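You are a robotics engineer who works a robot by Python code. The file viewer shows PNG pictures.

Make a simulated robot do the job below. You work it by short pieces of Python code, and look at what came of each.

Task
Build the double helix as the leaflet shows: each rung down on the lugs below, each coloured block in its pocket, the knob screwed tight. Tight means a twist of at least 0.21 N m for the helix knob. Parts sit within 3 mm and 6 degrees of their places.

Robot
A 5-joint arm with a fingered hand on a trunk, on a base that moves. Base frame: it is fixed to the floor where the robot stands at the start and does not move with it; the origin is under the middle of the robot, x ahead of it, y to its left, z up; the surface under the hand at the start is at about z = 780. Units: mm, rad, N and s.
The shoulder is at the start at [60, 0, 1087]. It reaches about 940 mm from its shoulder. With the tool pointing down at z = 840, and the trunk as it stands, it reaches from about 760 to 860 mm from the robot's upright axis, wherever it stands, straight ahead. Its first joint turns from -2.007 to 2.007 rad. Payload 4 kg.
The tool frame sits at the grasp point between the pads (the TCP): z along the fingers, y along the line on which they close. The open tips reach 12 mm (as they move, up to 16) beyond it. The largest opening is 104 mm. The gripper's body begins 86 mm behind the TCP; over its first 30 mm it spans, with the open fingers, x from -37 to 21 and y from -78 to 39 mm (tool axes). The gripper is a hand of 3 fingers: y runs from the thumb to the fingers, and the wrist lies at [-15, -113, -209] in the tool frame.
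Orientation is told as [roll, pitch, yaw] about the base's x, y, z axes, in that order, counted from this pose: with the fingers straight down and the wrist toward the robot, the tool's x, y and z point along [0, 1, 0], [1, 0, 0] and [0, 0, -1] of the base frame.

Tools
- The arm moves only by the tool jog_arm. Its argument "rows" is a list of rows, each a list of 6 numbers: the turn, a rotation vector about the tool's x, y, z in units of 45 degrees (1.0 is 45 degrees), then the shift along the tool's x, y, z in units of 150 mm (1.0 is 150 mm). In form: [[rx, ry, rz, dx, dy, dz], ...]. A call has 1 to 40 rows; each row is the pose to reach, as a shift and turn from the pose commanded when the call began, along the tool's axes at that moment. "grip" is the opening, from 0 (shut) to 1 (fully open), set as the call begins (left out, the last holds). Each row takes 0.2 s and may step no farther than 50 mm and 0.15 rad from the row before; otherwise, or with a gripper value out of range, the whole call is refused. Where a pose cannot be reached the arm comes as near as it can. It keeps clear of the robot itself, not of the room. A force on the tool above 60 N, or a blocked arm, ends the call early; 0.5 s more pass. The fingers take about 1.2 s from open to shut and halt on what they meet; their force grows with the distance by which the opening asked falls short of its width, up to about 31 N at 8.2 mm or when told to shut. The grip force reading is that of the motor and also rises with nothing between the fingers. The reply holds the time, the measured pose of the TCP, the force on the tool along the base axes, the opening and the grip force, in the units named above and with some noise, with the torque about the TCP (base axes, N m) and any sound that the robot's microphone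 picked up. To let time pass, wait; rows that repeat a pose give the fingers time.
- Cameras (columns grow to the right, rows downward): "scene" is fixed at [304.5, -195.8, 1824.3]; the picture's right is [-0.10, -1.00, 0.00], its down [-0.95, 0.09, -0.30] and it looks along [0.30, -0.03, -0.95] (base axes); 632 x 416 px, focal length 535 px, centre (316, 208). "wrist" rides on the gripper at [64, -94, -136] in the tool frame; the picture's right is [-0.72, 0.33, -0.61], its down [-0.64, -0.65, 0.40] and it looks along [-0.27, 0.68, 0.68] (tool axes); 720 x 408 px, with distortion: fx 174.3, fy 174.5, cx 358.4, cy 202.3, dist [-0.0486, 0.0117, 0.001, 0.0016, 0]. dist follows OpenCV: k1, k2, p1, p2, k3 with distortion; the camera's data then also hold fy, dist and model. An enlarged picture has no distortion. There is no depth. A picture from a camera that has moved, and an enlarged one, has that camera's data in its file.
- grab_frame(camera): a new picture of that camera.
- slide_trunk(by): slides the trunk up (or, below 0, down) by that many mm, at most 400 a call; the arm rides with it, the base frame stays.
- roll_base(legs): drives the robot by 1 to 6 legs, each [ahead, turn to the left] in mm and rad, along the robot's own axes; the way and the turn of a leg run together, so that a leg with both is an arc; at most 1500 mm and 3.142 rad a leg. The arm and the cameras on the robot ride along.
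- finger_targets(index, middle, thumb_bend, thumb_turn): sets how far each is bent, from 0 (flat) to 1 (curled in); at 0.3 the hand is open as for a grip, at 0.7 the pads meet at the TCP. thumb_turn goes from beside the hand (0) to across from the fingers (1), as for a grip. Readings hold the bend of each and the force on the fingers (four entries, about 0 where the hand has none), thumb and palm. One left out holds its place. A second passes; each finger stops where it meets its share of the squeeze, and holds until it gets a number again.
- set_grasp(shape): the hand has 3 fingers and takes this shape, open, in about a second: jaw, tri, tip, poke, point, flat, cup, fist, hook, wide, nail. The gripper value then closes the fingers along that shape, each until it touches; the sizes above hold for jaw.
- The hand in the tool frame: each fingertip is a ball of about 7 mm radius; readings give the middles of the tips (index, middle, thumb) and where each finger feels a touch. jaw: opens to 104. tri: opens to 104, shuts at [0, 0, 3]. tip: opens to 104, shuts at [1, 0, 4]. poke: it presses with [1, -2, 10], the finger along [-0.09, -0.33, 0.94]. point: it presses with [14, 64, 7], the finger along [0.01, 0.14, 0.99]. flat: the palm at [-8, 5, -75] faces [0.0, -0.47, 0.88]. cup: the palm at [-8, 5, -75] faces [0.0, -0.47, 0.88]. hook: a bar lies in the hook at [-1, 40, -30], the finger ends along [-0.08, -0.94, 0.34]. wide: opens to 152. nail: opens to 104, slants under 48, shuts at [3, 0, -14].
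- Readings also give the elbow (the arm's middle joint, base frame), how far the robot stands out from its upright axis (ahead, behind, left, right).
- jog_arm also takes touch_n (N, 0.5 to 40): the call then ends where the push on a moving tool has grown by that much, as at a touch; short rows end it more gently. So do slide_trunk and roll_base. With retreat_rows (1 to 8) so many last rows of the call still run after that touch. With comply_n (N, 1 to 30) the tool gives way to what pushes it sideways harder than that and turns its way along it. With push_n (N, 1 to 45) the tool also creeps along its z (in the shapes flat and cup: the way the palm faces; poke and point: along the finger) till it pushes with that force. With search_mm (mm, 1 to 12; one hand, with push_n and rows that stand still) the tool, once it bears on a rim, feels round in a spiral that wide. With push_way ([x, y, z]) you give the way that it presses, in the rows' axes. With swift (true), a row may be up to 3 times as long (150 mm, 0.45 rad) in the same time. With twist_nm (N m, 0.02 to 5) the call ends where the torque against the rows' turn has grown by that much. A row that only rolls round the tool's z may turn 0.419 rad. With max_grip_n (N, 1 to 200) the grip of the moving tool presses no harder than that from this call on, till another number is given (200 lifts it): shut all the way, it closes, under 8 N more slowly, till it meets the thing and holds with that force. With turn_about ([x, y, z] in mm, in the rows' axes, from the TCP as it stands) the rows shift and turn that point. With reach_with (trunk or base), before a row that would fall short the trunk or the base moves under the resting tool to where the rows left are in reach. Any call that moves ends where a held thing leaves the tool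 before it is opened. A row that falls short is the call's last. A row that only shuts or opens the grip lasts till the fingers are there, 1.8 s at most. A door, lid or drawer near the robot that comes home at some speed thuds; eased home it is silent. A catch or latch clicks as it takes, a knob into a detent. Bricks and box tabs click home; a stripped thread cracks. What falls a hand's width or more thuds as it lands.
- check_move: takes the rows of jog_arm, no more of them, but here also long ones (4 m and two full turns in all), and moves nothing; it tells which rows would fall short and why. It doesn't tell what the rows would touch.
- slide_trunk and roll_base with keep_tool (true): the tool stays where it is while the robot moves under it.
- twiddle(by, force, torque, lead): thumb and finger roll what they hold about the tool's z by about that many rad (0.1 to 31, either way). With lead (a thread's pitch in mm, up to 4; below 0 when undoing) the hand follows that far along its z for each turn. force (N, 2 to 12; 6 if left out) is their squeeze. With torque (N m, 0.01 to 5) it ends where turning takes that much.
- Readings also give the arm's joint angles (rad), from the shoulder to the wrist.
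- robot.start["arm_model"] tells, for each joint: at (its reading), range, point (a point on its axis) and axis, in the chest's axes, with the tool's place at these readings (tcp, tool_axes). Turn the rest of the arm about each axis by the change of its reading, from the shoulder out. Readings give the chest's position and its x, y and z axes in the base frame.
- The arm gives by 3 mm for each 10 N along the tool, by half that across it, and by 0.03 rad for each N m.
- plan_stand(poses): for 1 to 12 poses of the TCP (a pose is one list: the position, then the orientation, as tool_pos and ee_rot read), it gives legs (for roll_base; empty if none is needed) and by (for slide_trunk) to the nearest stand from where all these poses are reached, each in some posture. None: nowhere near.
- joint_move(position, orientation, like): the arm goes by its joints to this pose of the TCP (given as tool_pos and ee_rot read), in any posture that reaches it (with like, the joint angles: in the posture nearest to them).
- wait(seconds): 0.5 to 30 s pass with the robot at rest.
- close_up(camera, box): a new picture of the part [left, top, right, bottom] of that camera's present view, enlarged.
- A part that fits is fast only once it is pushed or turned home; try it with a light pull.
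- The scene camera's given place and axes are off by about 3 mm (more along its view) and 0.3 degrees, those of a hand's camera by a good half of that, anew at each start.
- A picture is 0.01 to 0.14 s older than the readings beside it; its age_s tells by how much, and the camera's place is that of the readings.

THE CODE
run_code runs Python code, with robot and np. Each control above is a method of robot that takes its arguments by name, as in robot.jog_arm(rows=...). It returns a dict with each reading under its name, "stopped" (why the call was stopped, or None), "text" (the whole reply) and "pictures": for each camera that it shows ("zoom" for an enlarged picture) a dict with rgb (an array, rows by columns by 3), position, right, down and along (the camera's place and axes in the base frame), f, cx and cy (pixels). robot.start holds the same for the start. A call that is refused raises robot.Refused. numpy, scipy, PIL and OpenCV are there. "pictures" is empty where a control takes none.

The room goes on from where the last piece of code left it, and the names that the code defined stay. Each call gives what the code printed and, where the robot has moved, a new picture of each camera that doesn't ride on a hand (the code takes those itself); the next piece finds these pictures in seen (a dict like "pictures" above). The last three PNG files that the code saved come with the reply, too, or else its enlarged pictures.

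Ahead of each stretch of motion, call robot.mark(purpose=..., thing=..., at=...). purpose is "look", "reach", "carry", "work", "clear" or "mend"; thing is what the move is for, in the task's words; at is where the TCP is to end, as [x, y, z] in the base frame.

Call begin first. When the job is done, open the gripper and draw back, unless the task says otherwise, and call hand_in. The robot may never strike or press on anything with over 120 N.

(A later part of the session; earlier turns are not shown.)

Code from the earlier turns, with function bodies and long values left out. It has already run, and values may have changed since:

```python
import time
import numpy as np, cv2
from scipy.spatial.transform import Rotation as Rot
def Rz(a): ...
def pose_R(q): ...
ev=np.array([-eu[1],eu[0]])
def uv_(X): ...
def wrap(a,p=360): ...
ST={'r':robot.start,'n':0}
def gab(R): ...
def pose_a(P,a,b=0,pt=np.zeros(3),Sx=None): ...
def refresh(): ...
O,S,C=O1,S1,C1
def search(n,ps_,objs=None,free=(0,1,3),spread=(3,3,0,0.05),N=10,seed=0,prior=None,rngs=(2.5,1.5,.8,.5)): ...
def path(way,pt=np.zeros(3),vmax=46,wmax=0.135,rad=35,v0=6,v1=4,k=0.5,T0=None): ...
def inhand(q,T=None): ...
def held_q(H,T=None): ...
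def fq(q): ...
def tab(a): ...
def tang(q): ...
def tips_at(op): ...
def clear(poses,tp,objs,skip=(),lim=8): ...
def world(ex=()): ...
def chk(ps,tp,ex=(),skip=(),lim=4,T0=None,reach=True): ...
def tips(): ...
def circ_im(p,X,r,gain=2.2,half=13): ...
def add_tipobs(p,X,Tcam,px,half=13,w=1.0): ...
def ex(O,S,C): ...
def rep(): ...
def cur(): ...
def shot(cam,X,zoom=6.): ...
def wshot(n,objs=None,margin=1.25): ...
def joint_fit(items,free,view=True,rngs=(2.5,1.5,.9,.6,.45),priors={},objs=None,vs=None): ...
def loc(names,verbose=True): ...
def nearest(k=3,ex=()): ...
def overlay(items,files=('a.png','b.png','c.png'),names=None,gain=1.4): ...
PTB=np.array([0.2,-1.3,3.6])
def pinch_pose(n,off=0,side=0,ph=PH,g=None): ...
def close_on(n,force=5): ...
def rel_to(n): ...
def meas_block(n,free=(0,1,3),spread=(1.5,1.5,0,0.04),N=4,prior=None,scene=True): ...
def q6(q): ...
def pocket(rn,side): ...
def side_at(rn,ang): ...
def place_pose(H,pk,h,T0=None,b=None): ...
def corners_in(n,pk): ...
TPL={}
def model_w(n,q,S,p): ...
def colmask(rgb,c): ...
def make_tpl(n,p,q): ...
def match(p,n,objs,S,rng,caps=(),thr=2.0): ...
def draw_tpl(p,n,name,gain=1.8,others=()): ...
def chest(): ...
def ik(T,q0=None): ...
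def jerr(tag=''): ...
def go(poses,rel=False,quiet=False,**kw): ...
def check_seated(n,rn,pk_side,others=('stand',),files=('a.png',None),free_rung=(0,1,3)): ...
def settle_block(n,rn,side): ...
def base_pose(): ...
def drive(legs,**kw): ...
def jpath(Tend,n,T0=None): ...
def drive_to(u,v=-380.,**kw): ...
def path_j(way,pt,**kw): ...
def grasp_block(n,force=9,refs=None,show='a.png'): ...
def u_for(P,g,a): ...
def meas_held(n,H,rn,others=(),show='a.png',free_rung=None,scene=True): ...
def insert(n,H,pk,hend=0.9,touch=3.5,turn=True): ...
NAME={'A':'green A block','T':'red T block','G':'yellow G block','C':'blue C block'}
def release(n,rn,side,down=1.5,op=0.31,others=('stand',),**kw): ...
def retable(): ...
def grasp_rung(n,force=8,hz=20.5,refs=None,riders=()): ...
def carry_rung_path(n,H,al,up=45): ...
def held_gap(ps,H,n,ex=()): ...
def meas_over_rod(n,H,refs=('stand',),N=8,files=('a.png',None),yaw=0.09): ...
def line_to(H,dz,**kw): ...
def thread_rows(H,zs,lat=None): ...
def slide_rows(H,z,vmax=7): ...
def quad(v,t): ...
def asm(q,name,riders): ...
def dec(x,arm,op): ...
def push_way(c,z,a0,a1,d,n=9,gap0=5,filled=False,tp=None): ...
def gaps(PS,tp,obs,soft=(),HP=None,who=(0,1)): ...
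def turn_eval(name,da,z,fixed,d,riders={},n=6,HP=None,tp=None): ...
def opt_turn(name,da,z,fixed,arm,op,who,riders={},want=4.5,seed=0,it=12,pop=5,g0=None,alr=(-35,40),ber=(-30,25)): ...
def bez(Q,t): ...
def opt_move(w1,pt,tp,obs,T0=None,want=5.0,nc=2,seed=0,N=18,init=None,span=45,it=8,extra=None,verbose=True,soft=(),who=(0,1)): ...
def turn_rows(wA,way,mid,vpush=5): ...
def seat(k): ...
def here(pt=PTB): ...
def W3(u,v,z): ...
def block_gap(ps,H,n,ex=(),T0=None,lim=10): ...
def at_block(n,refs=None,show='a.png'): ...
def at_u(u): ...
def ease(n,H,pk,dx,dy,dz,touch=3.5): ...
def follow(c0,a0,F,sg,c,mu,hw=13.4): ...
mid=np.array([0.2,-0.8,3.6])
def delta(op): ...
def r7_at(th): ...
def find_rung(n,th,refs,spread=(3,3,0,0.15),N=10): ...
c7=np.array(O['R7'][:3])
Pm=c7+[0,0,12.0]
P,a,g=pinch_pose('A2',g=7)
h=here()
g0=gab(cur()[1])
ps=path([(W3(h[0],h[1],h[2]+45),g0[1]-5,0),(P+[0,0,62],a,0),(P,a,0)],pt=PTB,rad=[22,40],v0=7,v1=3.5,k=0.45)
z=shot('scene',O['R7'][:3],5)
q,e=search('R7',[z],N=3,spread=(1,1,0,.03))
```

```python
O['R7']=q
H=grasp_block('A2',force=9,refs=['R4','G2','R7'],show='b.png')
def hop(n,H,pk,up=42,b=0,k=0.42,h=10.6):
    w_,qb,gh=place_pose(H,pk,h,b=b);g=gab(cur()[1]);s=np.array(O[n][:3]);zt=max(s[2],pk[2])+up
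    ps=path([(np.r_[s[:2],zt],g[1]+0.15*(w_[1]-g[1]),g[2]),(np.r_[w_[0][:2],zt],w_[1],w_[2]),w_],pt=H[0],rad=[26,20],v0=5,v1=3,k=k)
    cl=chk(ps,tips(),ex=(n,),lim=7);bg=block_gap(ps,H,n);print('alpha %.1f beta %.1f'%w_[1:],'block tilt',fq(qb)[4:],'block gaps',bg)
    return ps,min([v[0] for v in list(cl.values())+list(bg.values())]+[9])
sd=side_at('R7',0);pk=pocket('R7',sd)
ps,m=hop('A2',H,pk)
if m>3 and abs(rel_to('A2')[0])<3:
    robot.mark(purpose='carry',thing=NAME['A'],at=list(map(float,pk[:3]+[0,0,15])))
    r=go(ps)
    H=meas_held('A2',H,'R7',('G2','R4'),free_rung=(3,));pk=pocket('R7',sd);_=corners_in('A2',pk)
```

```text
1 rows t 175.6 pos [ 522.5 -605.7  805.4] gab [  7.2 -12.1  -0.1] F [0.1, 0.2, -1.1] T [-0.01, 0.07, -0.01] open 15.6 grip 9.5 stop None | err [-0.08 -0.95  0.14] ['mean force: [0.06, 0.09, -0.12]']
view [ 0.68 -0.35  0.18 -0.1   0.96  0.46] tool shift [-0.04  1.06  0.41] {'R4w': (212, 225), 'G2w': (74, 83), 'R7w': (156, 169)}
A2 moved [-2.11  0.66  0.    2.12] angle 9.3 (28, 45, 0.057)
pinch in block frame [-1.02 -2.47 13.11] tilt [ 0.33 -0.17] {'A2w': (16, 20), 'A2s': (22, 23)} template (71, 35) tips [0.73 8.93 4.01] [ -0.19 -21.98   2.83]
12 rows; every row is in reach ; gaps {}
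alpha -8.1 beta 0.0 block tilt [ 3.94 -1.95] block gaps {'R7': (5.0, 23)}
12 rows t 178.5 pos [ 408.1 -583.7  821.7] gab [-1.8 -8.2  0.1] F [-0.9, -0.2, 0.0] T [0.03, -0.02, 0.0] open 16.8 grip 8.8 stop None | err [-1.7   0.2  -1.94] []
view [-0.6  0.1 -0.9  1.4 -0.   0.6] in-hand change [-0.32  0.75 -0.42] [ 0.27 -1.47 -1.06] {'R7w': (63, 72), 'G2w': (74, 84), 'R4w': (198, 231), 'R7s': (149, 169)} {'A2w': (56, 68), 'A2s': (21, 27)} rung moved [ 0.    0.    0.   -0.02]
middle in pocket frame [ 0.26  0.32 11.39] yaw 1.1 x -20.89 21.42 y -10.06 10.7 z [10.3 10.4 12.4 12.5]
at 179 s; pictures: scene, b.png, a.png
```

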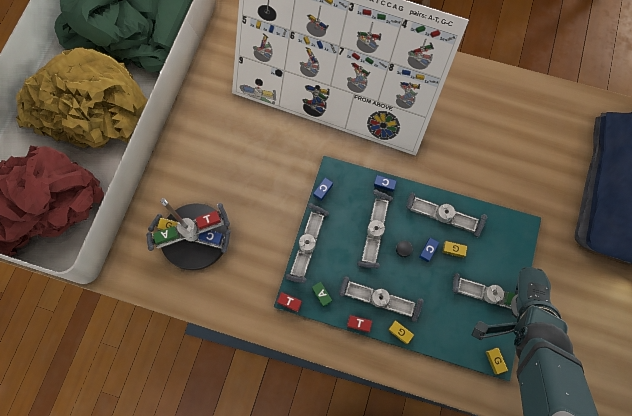

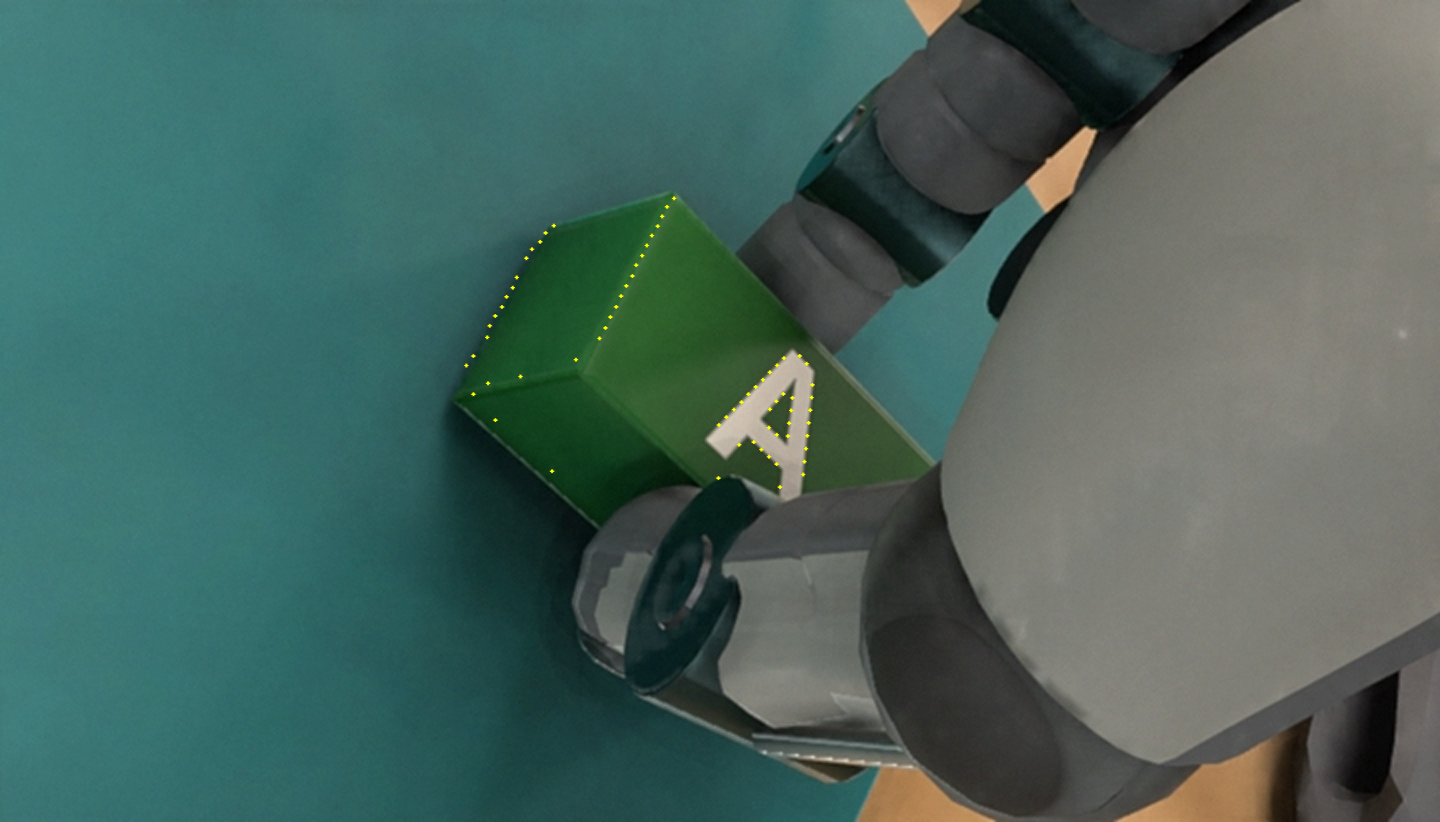

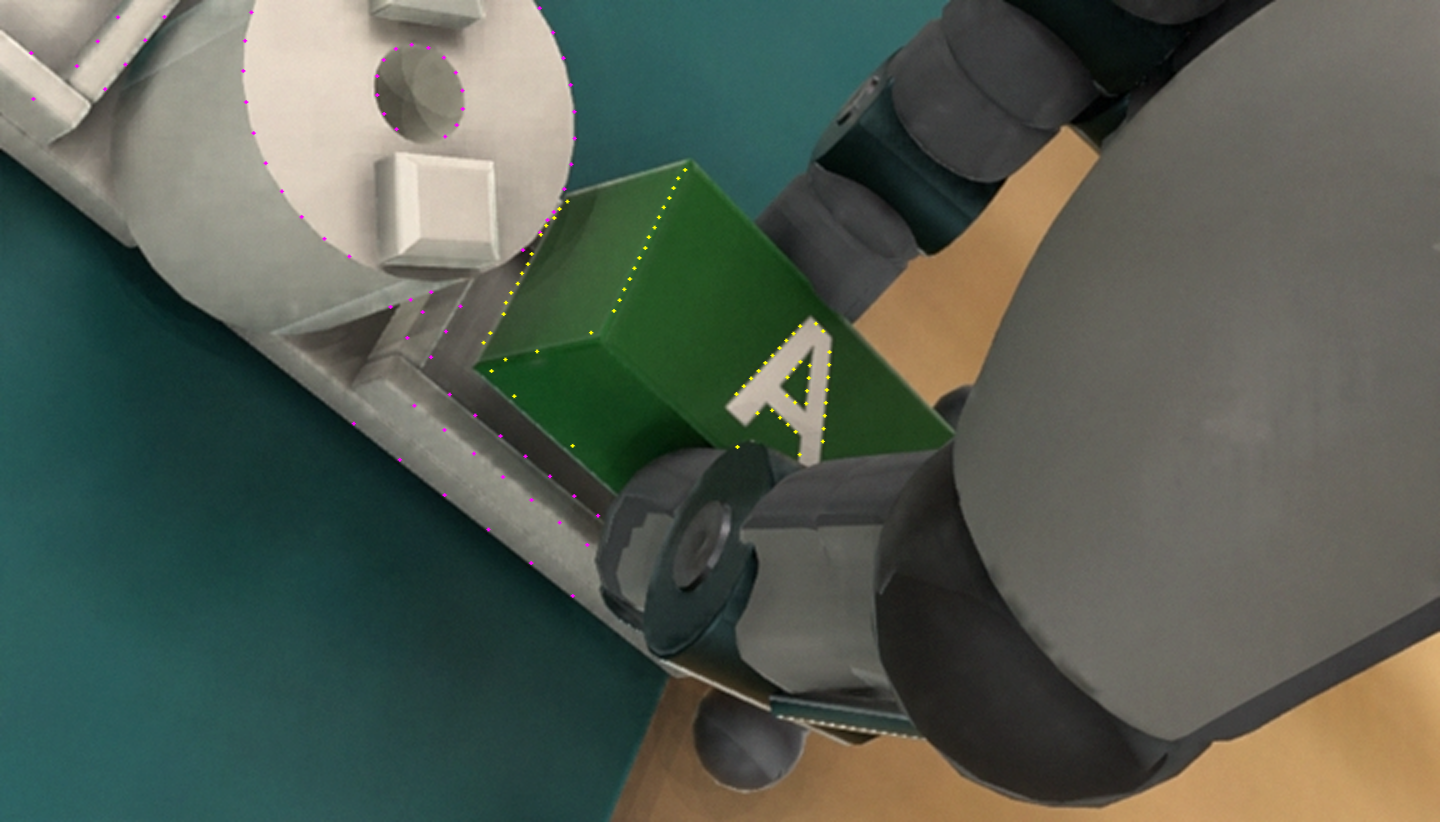

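```python
def grasp_block(n,force=9,refs=None,show='a.png',ps=None):
    r=go(ps or [cur()],rel=True,grip=0.0,max_grip_n=force);time.sleep(0.8);ST['cmd_n']=-1
    it=loc(refs or nearest(3,ex=(n,)))
    O[n]=np.array(O[n][:4]);O[n][:3]+=Rz(O[n][3])@[0,rel_to(n)[1]+0.5*np.sign((cur()[1][:,1]@Rz(O[n][3]))[1]),0]
    pp=meas_block(n,spread=(1.5,1.5,0,0.05),N=6)
    O[n]=q6(O[n]);o,_,st=joint_fit([(p,[n]) for p in pp],{n:range(6)},view=False,rngs=(.9,.6,.45),priors={n:[1,1,.3,.03,.015,.015]});O[n]=o[n]
    print('pinch in block frame',rel_to(n),'tilt',fq(O[n])[4:],st,'template',make_tpl(n,pp[0],O[n]),'tips',tips()[0],tips()[2])
    if show: draw_tpl(pp[0],n,show)
    return inhand(O[n])
n='A2';TPL.pop(n,None);refresh();_=loc(['R7','G2','R4'])
q=held_q(H);q[:3]+=cur()[1][:,1]*-2.0;q[3]-=np.radians(2.0);O[n]=q
pw=shot('wrist',O[n][:3]+[0,0,8],5.5);psn=shot('scene',O[n][:3],6)
O[n],e=search(n,[pw,psn],free=(0,1,3),spread=(1.5,1.5,0,.04),N=8)
o,_,st=joint_fit([(pw,[n]),(psn,[n])],{n:range(6)},view=False,rngs=(.9,.6,.45),priors={n:[1,1,.4,.03,.02,.02]});O[n]=o[n];print(e,st,make_tpl(n,pw,O[n]))
H=inhand(O[n]);print(H);_=corners_in(n,pk);draw_tpl(pw,n,'a.png',others=['R7'])
```

```text
view [-0.48  0.21 -1.07  1.4  -0.01  0.62] tool shift [ 1.25 -0.13  0.67] {'R7w': (147, 183), 'G2w': (75, 84), 'R4w': (197, 231)}
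(50, 75, 0.088) {'A2w': (31, 37), 'A2s': (27, 34)} (128, 38)
(array([ 1.63, -4.56, 15.92]), array([[-0.98,  0.04, -0.18],
       [ 0.04,  1.  ,  0.  ],
       [ 0.18, -0.  , -0.98]]))
middle in pocket frame [ 0.35 -1.03 11.52] yaw 0.4 x -20.7 21.4 y -11.17 9.11 z [10.6 10.7 12.3 12.4]
at 179 s; pictures: a.png
```

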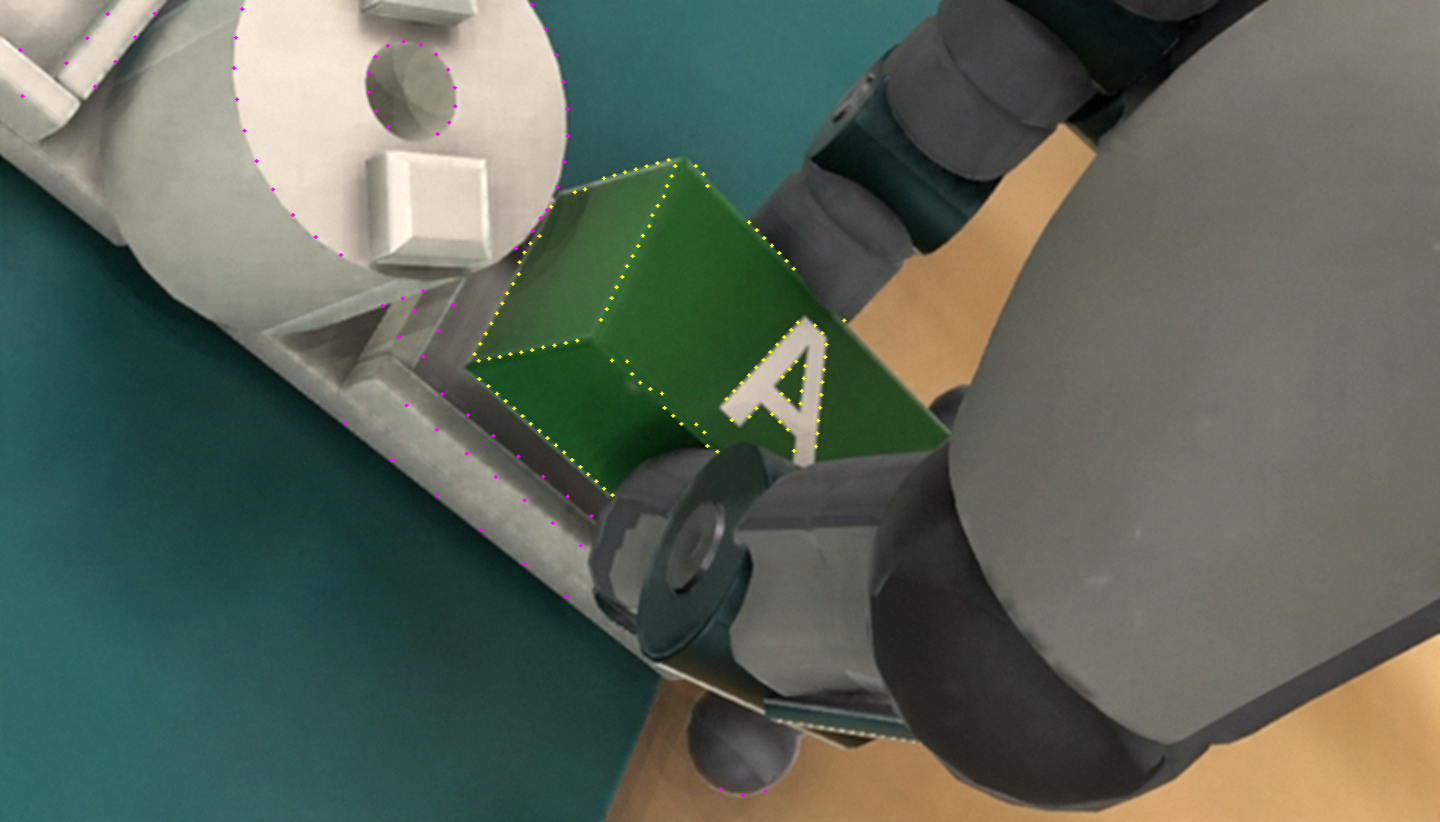

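```python
r=insert('A2',H,pk)
H=meas_held('A2',H,'R7',('G2','R4'),free_rung=(0,1,3));pk=pocket('R7',sd);_=corners_in('A2',pk)
```

```text
6 rows t 180.1 pos [ 409.7 -583.6  812.4] gab [-1.8 -8.2  0.1] F [-0.1, 0.8, 0.0] T [-0.01, -0.03, -0.01] open 14.9 grip 9.2 stop None | err [-0.32 -1.05  0.91] []
view [-0.3 -0.1 -1.1 -0.3  0.7 -0.5] in-hand change [ 0.18  0.04 -0.08] [-0.64 -0.4   0.84] {'R7w': (59, 67), 'G2w': (76, 84), 'R4w': (184, 225), 'R7s': (146, 165)} {'A2w': (112, 119), 'A2s': (13, 24)} rung moved [-0.41  0.29  0.   -0.6 ]
middle in pocket frame [0.45 0.47 2.86] yaw 0.3 x -20.58 21.48 y -9.63 10.56 z [2.2 2.  3.7 3.5]
at 180 s; pictures: scene, a.png
```

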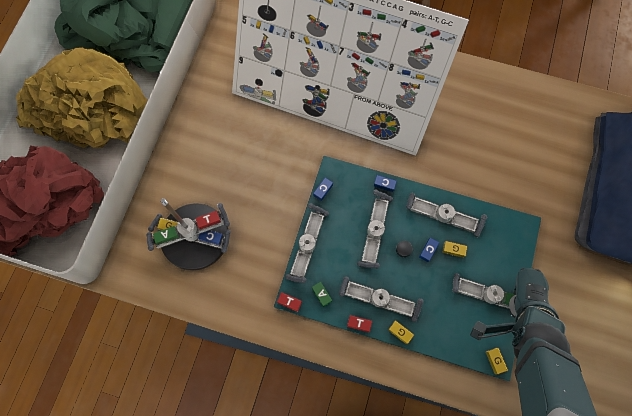

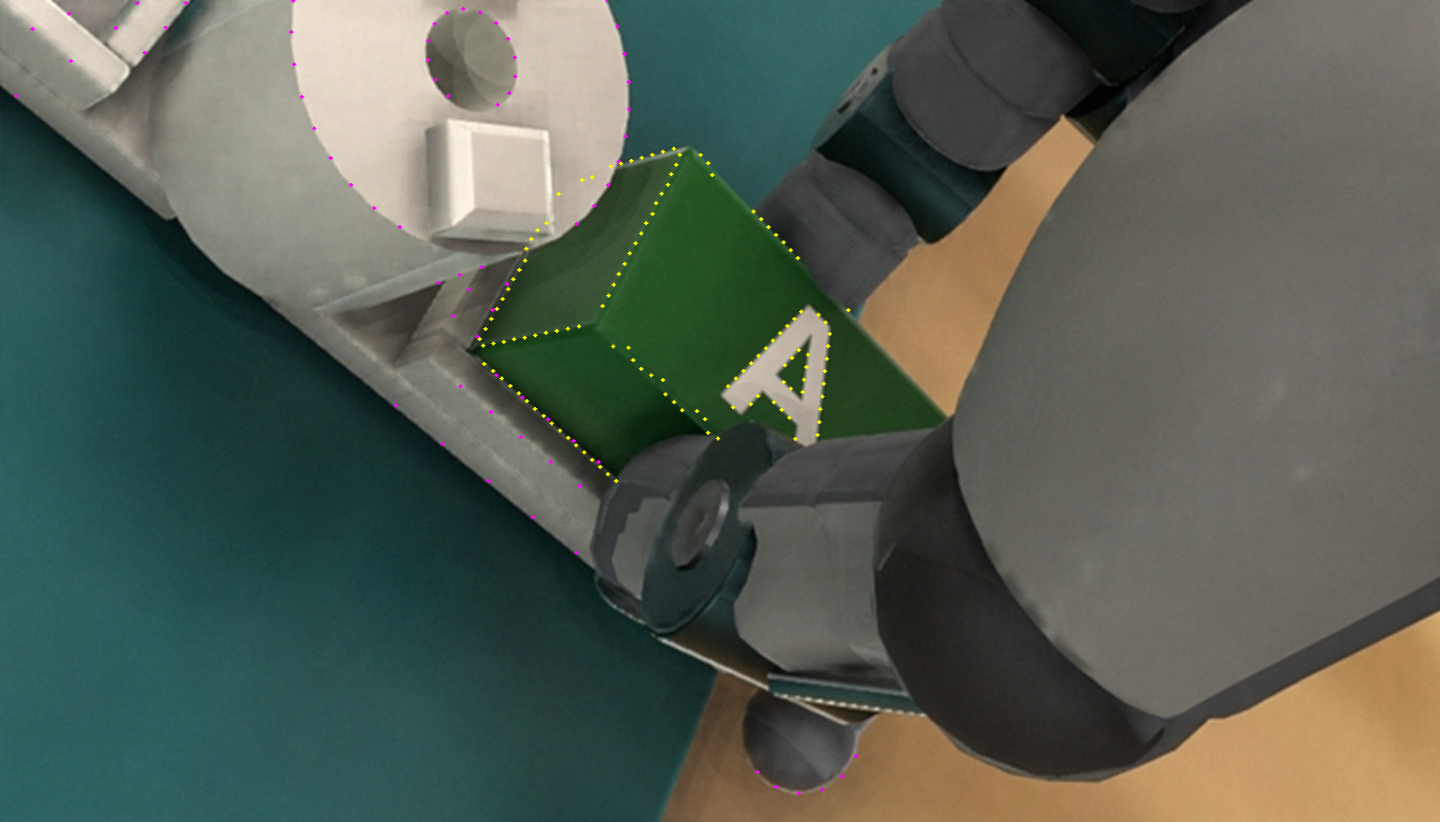

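```python
release('A2','R7',sd,down=1.8,op=0.29,others=('G2','R4'),files=('a.png',None))
settle_block('A2','R7',sd);RID={'R7':{'A2':sd}}
z=shot('scene',O['T3'][:3],6);O['T3'],e=search('T3',[z],N=3,spread=(1,1,0,.03));print(uv_(O['T3'][:3]),tang(O['T3']),e)
for al in(9,5):
  for be in(0,-4,-8):
    for off in(0,-3,3):
        X=O['T3'][:3]+Rz(tab(3))@[off,0,12.5];T_=pose_a(X,al,be,PTB)
        cl=clear([T_],tips_at(29),world(('T3',)),lim=7);print(al,be,off,'g %.1f'%gab(T_[1])[0],{k[0]+'/'+k[1]:v[0] for k,v in cl.items()})
```

```text
3 rows t 181.1 pos [ 408.3 -583.7  811.6] gab [-1.8 -8.2  0.1] F [-0.4, -0.6, -0.3] T [-0.01, 0.03, 0.0] open 30.4 grip 0.2 stop None | err [ 0.8  -0.67  0.34] ['mean force: [0.3, -0.13, 0.19]']
R7 moved [ 0.33 -0.32  0.    0.32] angle -0.3 {'R7w': (59, 64), 'G2w': (74, 84), 'R4w': (194, 226), 'R7s': (151, 164)} {'A2w': (31, 31), 'A2s': (16, 24)}
middle in pocket frame [ 0.09 -0.22 -0.37] yaw -0.8 x -21.05 21.22 y -10.5 10.07 z [-0.6 -0.1 -0.6 -0.1]
[111.61  91.03] 2.6600423688682326 (44, 72, 0.06)
9 0 0 g 2.5 {'md1/R5': 0.3, 'ix2/R5': 4.6, 'ix1/R5': 4.4, 'md2/R5': 1.8}
9 0 -3 g 2.9 {'md1/R5': 1.6, 'ix2/R5': 6.3, 'ix1/R5': 6.6, 'md2/R5': 3.1}
9 0 3 g 2.2 {'md1/R5': -0.7, 'ix2/R5': 2.0, 'ix1/R5': 2.5, 'md2/R5': 0.8}
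9 -4 0 g 3.5 {'md1/R5': 2.7, 'ix2/R5': 7.0, 'md2/R5': 4.2}
9 -4 -3 g 3.9 {'md1/R5': 3.9, 'md2/R5': 5.4}
9 -4 3 g 3.2 {'md1/R5': 1.7, 'ix2/R5': 4.6, 'ix1/R5': 6.0, 'md2/R5': 3.2}
9 -8 0 g 4.4 {'md1/R5': 5.2, 'md2/R5': 6.7, 'th3/floor': 2.3}
9 -8 -3 g 4.7 {'md1/R5': 6.3, 'th3/floor': 2.3}
9 -8 3 g 4.0 {'md1/R5': 4.3, 'ix2/R5': 6.5, 'md2/R5': 5.8, 'th3/floor': 2.3}
5 0 0 g 8.1 {'md1/R5': 2.0, 'ix2/R5': 6.4, 'md2/R5': 3.5}
5 0 -3 g 8.4 {'md1/R5': 3.8, 'ix2/R5': 6.6, 'md2/R5': 5.3}
5 0 3 g 7.8 {'md1/R5': 0.5, 'ix2/R5': 6.3, 'ix1/R5': 6.6, 'md2/R5': 2.0}
5 -4 0 g 8.7 {'md1/R5': 4.4, 'md2/R5': 5.9}
5 -4 -3 g 9.0 {'md1/R5': 6.0}
5 -4 3 g 8.3 {'md1/R5': 3.0, 'md2/R5': 4.5}
5 -8 0 g 9.2 {'md1/R5': 6.8, 'th3/floor': 2.4}
5 -8 -3 g 9.5 {'th3/floor': 2.4}
5 -8 3 g 8.8 {'md1/R5': 5.6, 'th3/floor': 2.4}
at 181 s; pictures: scene, a.png
```

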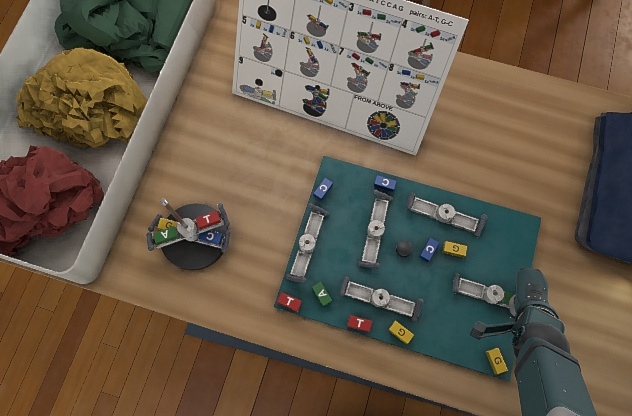

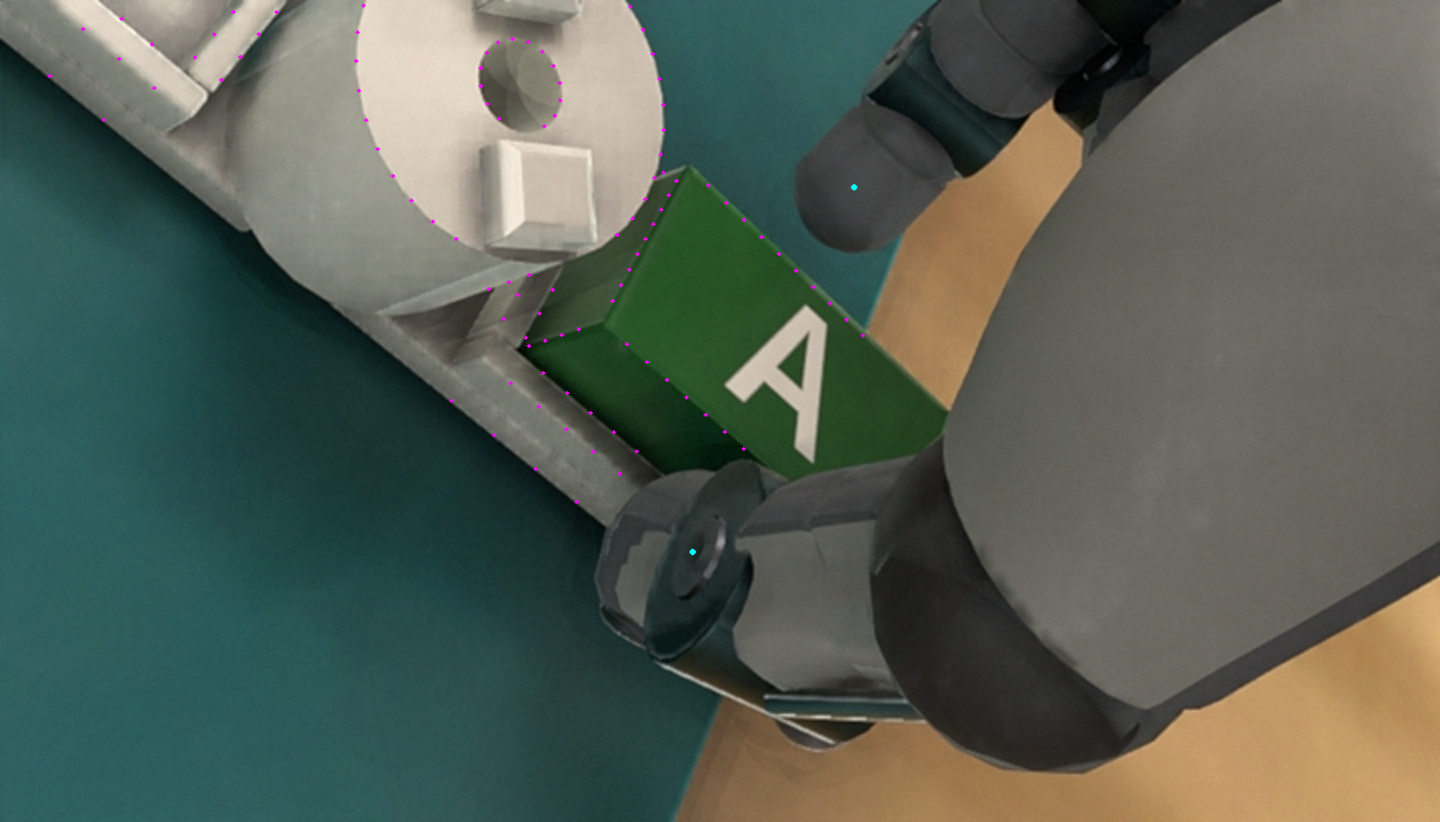

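```python
X=O['T3'][:3]+Rz(tab(3))@[-2.5,-1,12.2];h=here();g0=gab(cur()[1])
ps=path([(W3(h[0],h[1],h[2]+42),g0[1]+1,0),(X+[0,0,68]+np.r_[-ev*6,0] if len(ev)==2 else X+[0,0,68]-ev*6,8.5,-4),(X,8.5,-4)],pt=PTB,rad=[24,42],v0=6,v1=3.2,k=0.42)
cl=chk(ps,tips(),lim=7)
if min(v[0] for v in cl.values())>3:
    robot.mark(purpose='reach',thing=NAME['T'],at=list(map(float,ps[-1][0])))
    r=go(ps)
    d_=at_block('T3',refs=['R5','R1','R3','A3'])
```

```text
16 rows; every row is in reach ; gaps {('th3', 'A2'): (3.1, 0), ('ix3', 'T3'): (4.9, 56), ('md1', 'R5'): (4.5, 57), ('md2', 'R5'): (6.0, 57)}
16 rows t 184.7 pos [ 392.3 -281.2  804. ] gab [ 4.5  8.4 -4.1] F [-0.4, 1.0, 0.6] T [-0.02, 0.0, 0.0] open 30.3 grip 0.0 stop None | err [ 0.46  0.26 -0.89] []
view [ 0.95  1.58  0.38  0.49 -0.12  0.31] tool shift [0.31 0.04 0.1 ] {'R5w': (58, 83), 'R1w': (180, 203), 'R3w': (137, 153), 'A3w': (68, 75)}
T3 moved [-0.04  0.13  0.   -0.3 ] angle 2.4 (53, 85, 0.093)
pinch in block frame [-2.85  0.42 11.54]
at 185 s; pictures: scene, a.png
```

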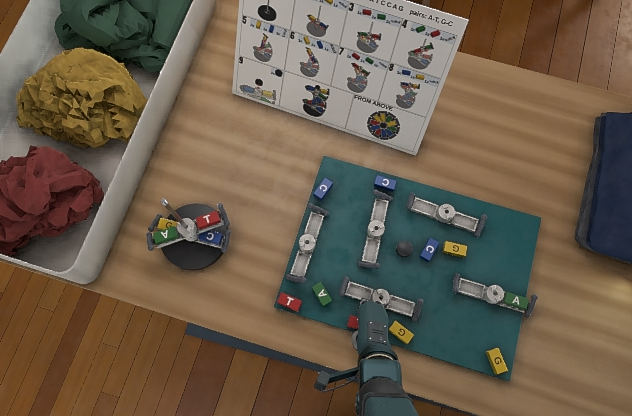

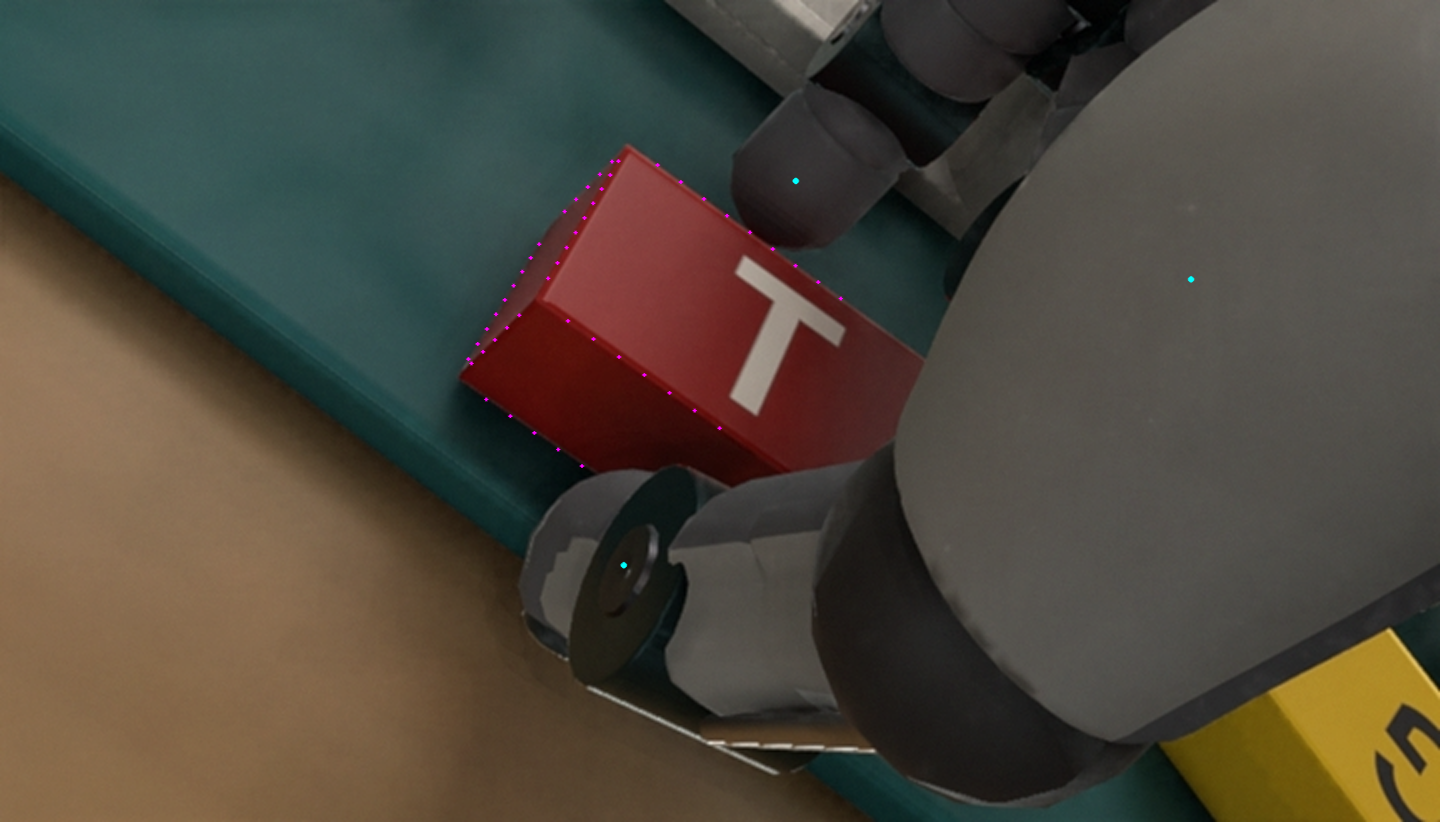

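```python
H=grasp_block('T3',force=9,refs=['R5','R1','R3','A3'])
sd=1-RID['R7']['A2'];pk=pocket('R7',sd)
ps,m=hop('T3',H,pk,b=None,up=46);print(m)
```

```text
1 rows t 186.2 pos [ 392.3 -281.4  804.2] gab [ 4.5  8.4 -4.1] F [-0.8, -0.1, -0.6] T [-0.01, -0.02, 0.01] open 13.4 grip 8.9 stop None | err [-0.36 -0.15  0.13] ['mean force: [-0.12, -0.07, 0.06]']
view [ 1.06  1.46  0.48  0.44 -0.15  0.27] tool shift [0.27 0.03 0.07] {'R5w': (62, 86), 'R1w': (177, 198), 'R3w': (137, 154), 'A3w': (68, 75)}
T3 moved [ 0.28 -0.28  0.    1.05] angle 3.4 (39, 75, 0.157)
pinch in block frame [-2.82 -0.88 11.45] tilt [-0.46  0.65] {'T3w': (39, 41), 'T3s': (21, 31)} template (130, 36) tips [-0.04 12.98  4.08] [  0.16 -16.94   3.05]
14 rows; every row is in reach ; gaps {}
alpha -4.9 beta -4.2 block tilt [-12.84   5.44] block gaps {'R7': (5.5, 43)}
5.5
at 186 s; pictures: scene, a.png
```

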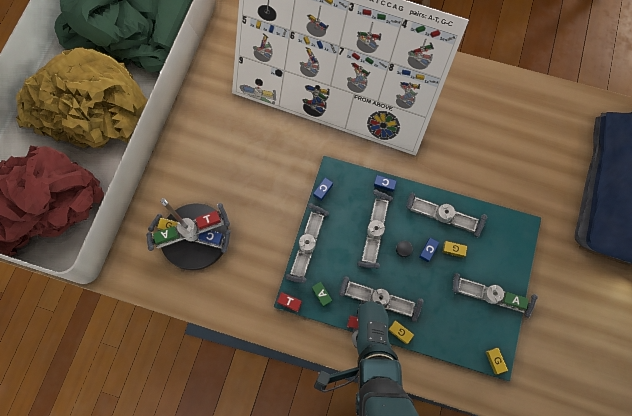

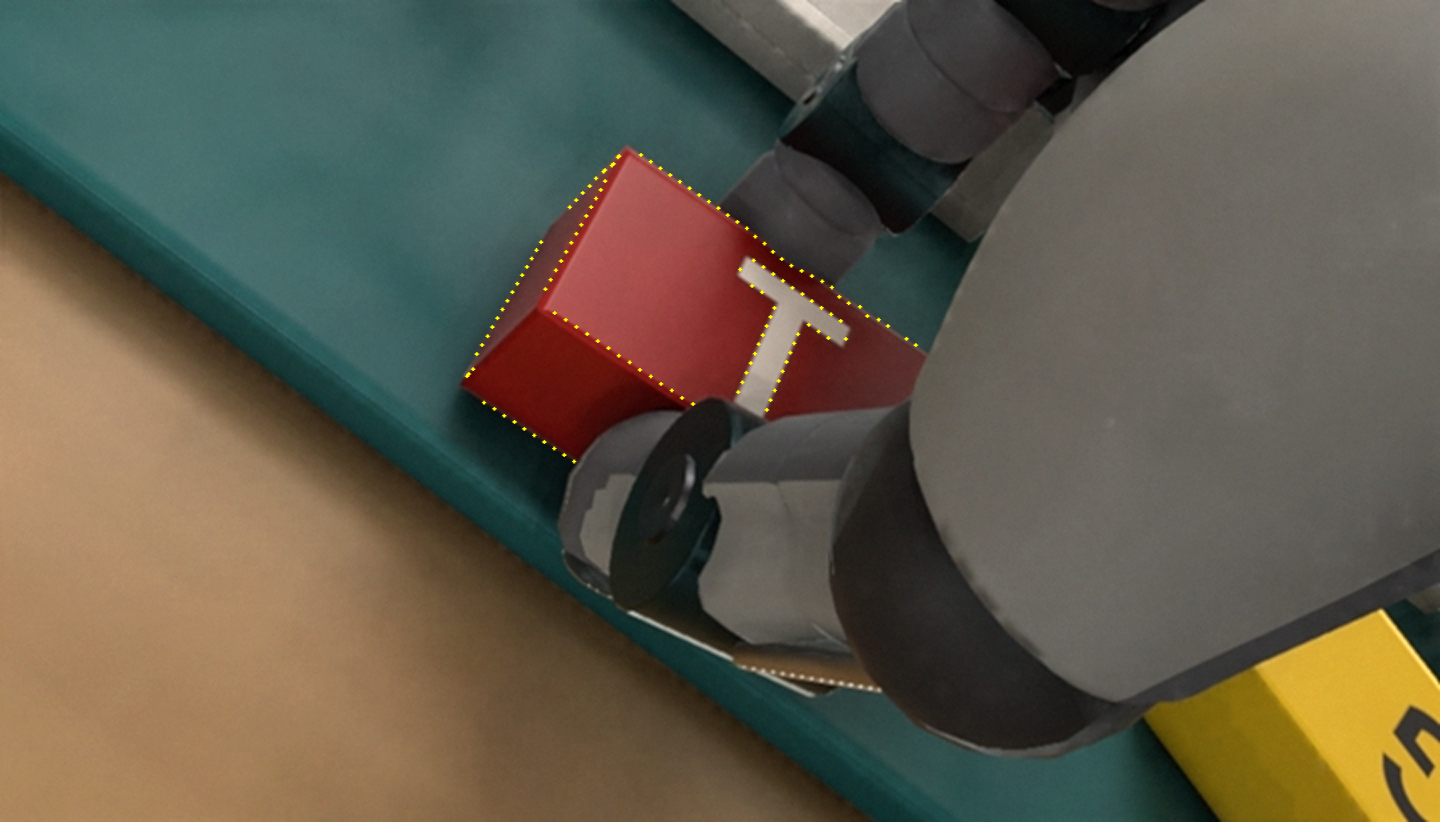

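```python
def insert(n,H,pk,hend=0.9,touch=3.5,turn=True):
    g=gab(cur()[1]);q=q6(O[n]);dy=abs(wrap(np.degrees(q[3]-pk[3]),180))
    (P,a,b),qb_,gh=place_pose(H,pk,0,b=g[2])
    if dy<0.9 or not turn:
        R=cur()[1];Rb=R@H[1];lo=np.sign(-Rb[2,0]);ax=Rb[:,0]*[1,1,0];ax/=np.linalg.norm(ax);P=pk[:3]+ax*lo*(21-3*abs(Rb[2,0]))-Rb@[21*lo,0,0];mk=lambda X:(X-R@H[0],R)
    else: Rb=pose_R(qb_);lo=np.sign(-Rb[2,0]);ax=Rb[:,0]*[1,1,0];mk=lambda X:pose_a(X,a,b,H[0])
    tilt=abs(Rb[2,0]);back=-ax*lo*min(1.0,tilt*6)
    h0=(np.array([[sx*21,0,0] for sx in(1,-1)])@pose_R(q).T+q[:3])[:,2].min()-pk[2]
    hend=max(hend,2.0-21*tilt)
    if h0>6.5:
        hs=[max(h0-1.2,7.2),max(h0-2.6,7.0)]+[h for h in(5.8,4.4,3.0) if h>hend+0.6]+[hend];fs=[1,1]+[1,1,.5][:len(hs)-3]+[0]
    else: hs=[h0,(h0+hend)/2,hend];fs=[0.5,0.3,0]
    ps=[mk(P+back*f+[0,0,h]) for h,f in zip(hs,fs)]
    if dy>=0.9 and turn and h0>6.5:
        T=cur();ps=[((T[0]+ps[0][0])/2,T[1]@Rot.from_rotvec(Rot.from_matrix(T[1].T@ps[0][1]).as_rotvec()/2).as_matrix())]+ps
    return go(ps,rel=0.6,touch_n=touch)
robot.mark(purpose='carry',thing=NAME['T'],at=list(map(float,pk[:3]+[0,0,15])))
r=go(ps)
H=meas_held('T3',H,'R7',('G2','C3','R4'),free_rung=(3,));pk=pocket('R7',sd);_=corners_in('T3',pk)
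```

```text
14 rows t 189.4 pos [ 439.6 -501.5  825. ] gab [ 1.5 -5.  -4.2] F [0.2, -0.3, 0.3] T [-0.01, 0.0, -0.05] open 14.8 grip 8.7 stop None | err [-0.1  -1.21 -0.14] []
view [ 0.7 -0.   0.9 -0.   0.5  0.4] in-hand change [ 0.48  0.43 -0.06] [-0.98  0.54  0.75] {'R7w': (42, 49), 'G2w': (80, 83), 'C3w': (74, 84), 'R4w': (181, 250), 'R7s': (58, 75)} {'T3w': (119, 124), 'T3s': (13, 17)} rung moved [0.   0.   0.   0.08]
middle in pocket frame [ 0.17  0.66 15.91] yaw -0.8 x -20.38 20.72 y -9.68 10.99 z [20.9 20.6 11.2 10.9]
at 189 s; pictures: scene, a.png
```

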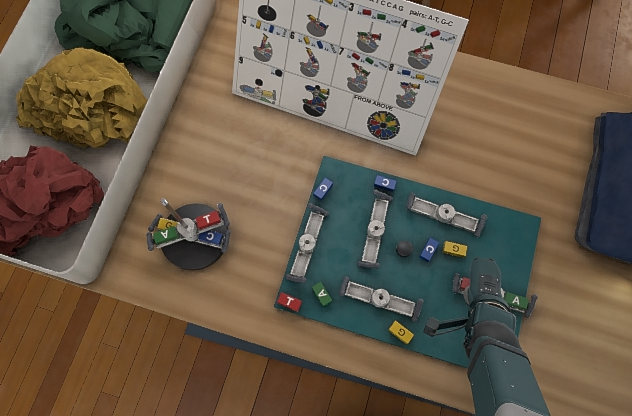

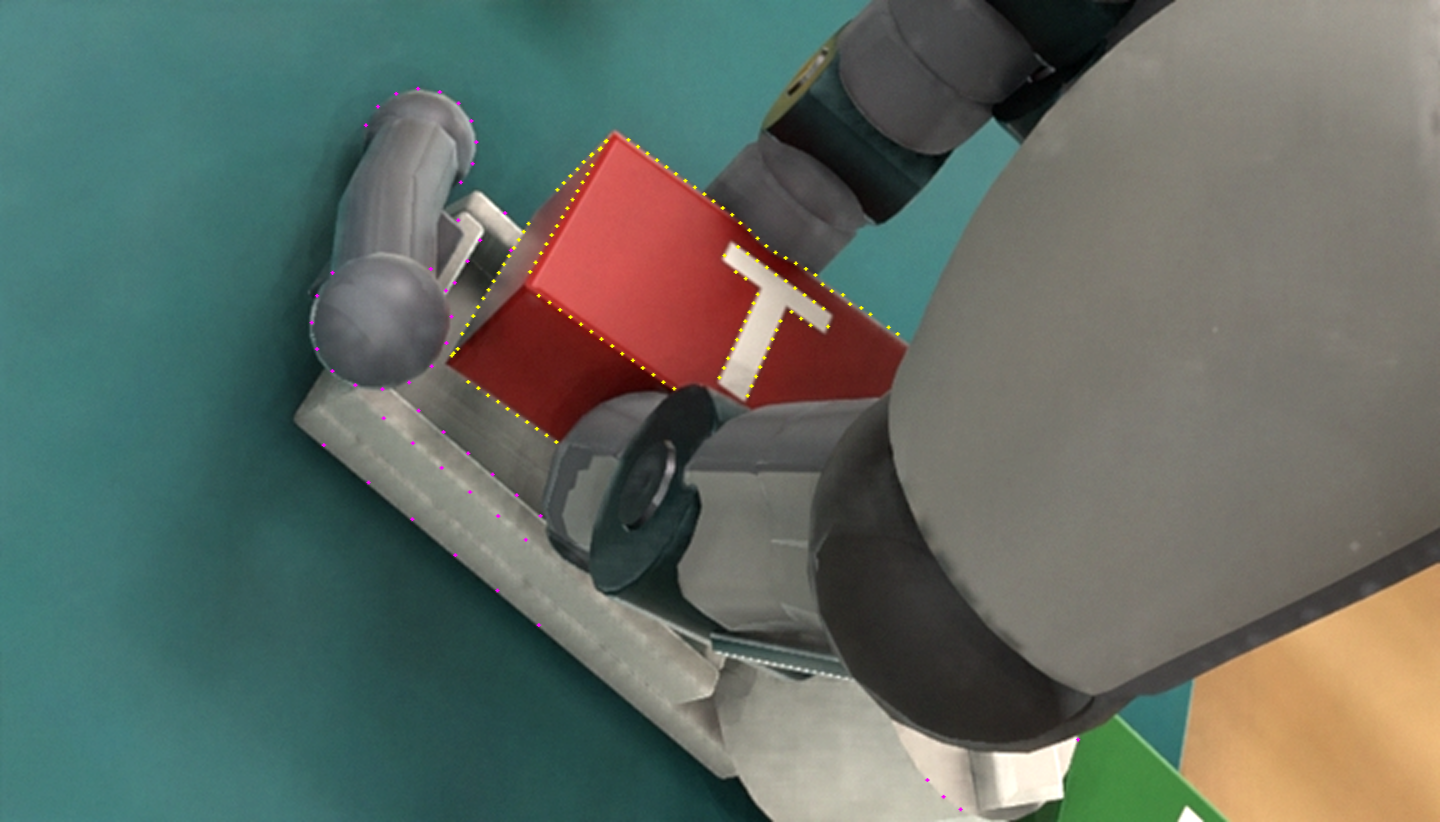

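```python
r=insert('T3',H,pk,hend=-0.8)
H=meas_held('T3',H,'R7',('G2','C3','R4'),free_rung=(0,1,3));pk=pocket('R7',sd);_=corners_in('T3',pk)
```

```text
6 rows t 191.1 pos [ 439.1 -500.1  812.9] gab [ 1.5 -4.9 -4.2] F [-0.7, -0.8, 0.3] T [0.02, -0.01, 0.02] open 14.9 grip 9.2 stop None | err [ 0.18 -0.28 -0.39] []
view [-0.8  0.9  1.4  0.8  0.8  0.2] in-hand change [-0.28 -0.3  -0.18] [-0.36 -0.08 -0.95] {'R7w': (29, 39), 'G2w': (81, 84), 'C3w': (78, 84), 'R4w': (171, 253), 'R7s': (62, 89)} {'T3w': (104, 109), 'T3s': (13, 14)} rung moved [0.34 1.01 0.   0.12]
middle in pocket frame [0.58 0.61 4.07] yaw 0.0 x -19.87 21.03 y -9.44 10.66 z [ 9.2  8.7 -0.6 -1. ]
at 191 s; pictures: scene, a.png
```

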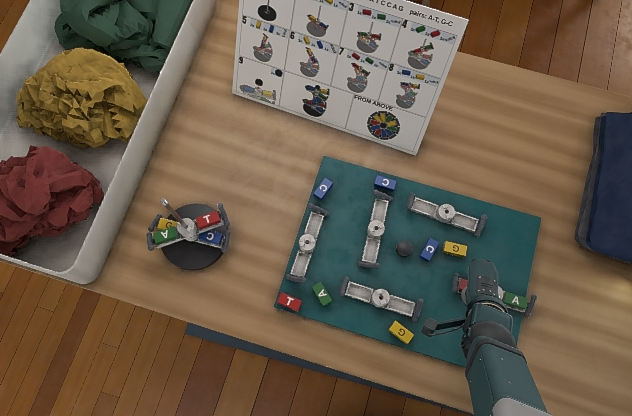

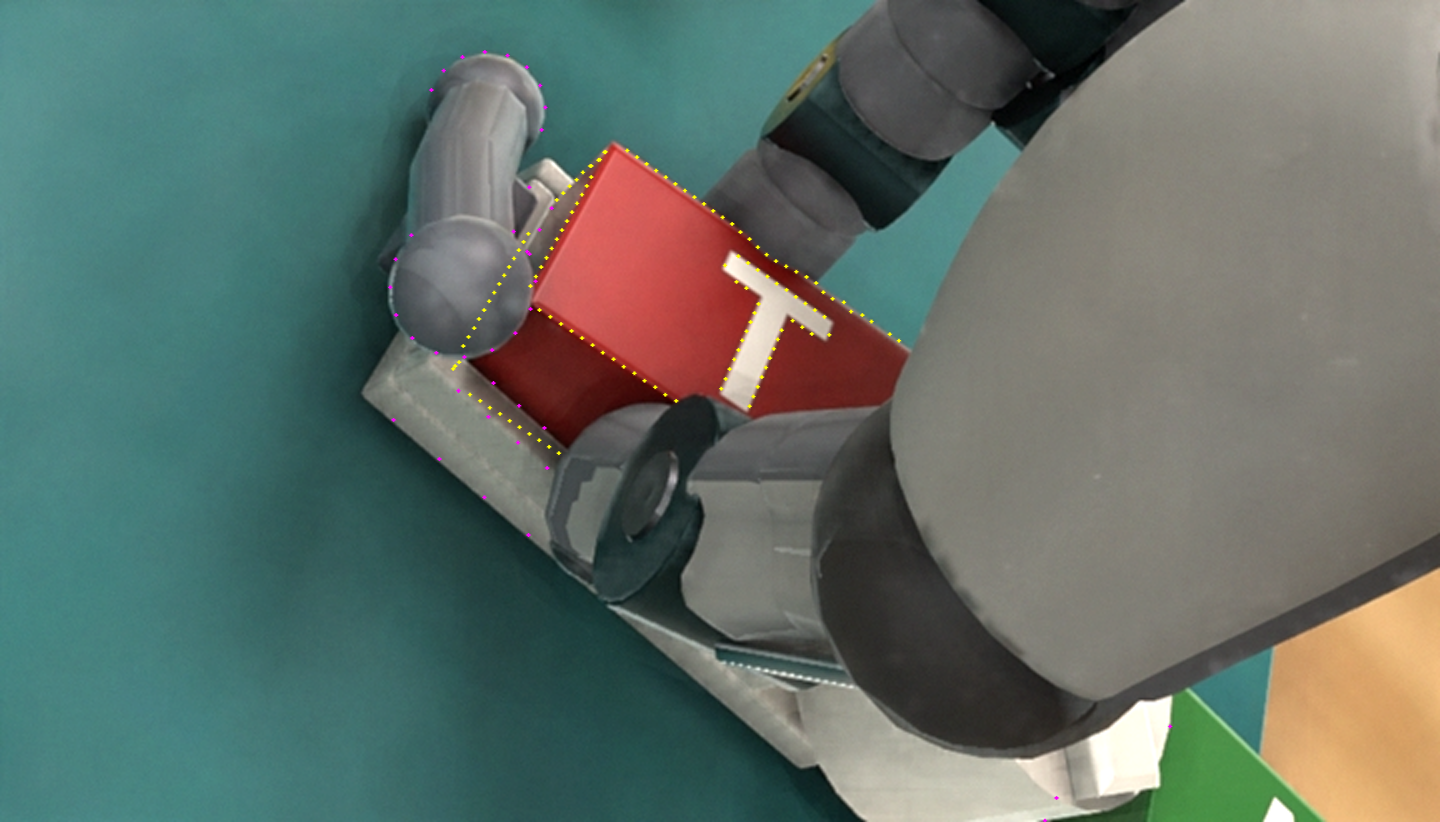

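```python
release('T3','R7',sd,down=1.0,op=0.31,others=('G2','C3','R4'),files=('a.png','b.png'))
```

```text
3 rows t 192.3 pos [ 440.2 -500.5  811.2] gab [ 1.5 -4.9 -4.2] F [-0.1, 0.2, -0.3] T [0.01, -0.02, 0.02] open 31.4 grip 0.0 stop None | err [0.04 0.21 0.41] ['mean force: [-0.09, 0.0, 0.41]']
R7 moved [0.15 0.45 0.   0.18] angle 0.1 {'R7w': (38, 43), 'G2w': (81, 84), 'C3w': (75, 84), 'R4w': (196, 253), 'R7s': (72, 96)} {'T3w': (27, 31), 'T3s': (11, 16)}
middle in pocket frame [-0.13  0.18 -0.11] yaw 0.9 x -21.29 21.03 y -10.16 10.52 z [-0.1 -0.2 -0.  -0.1]
at 192 s; pictures: scene, a.png, b.png
```

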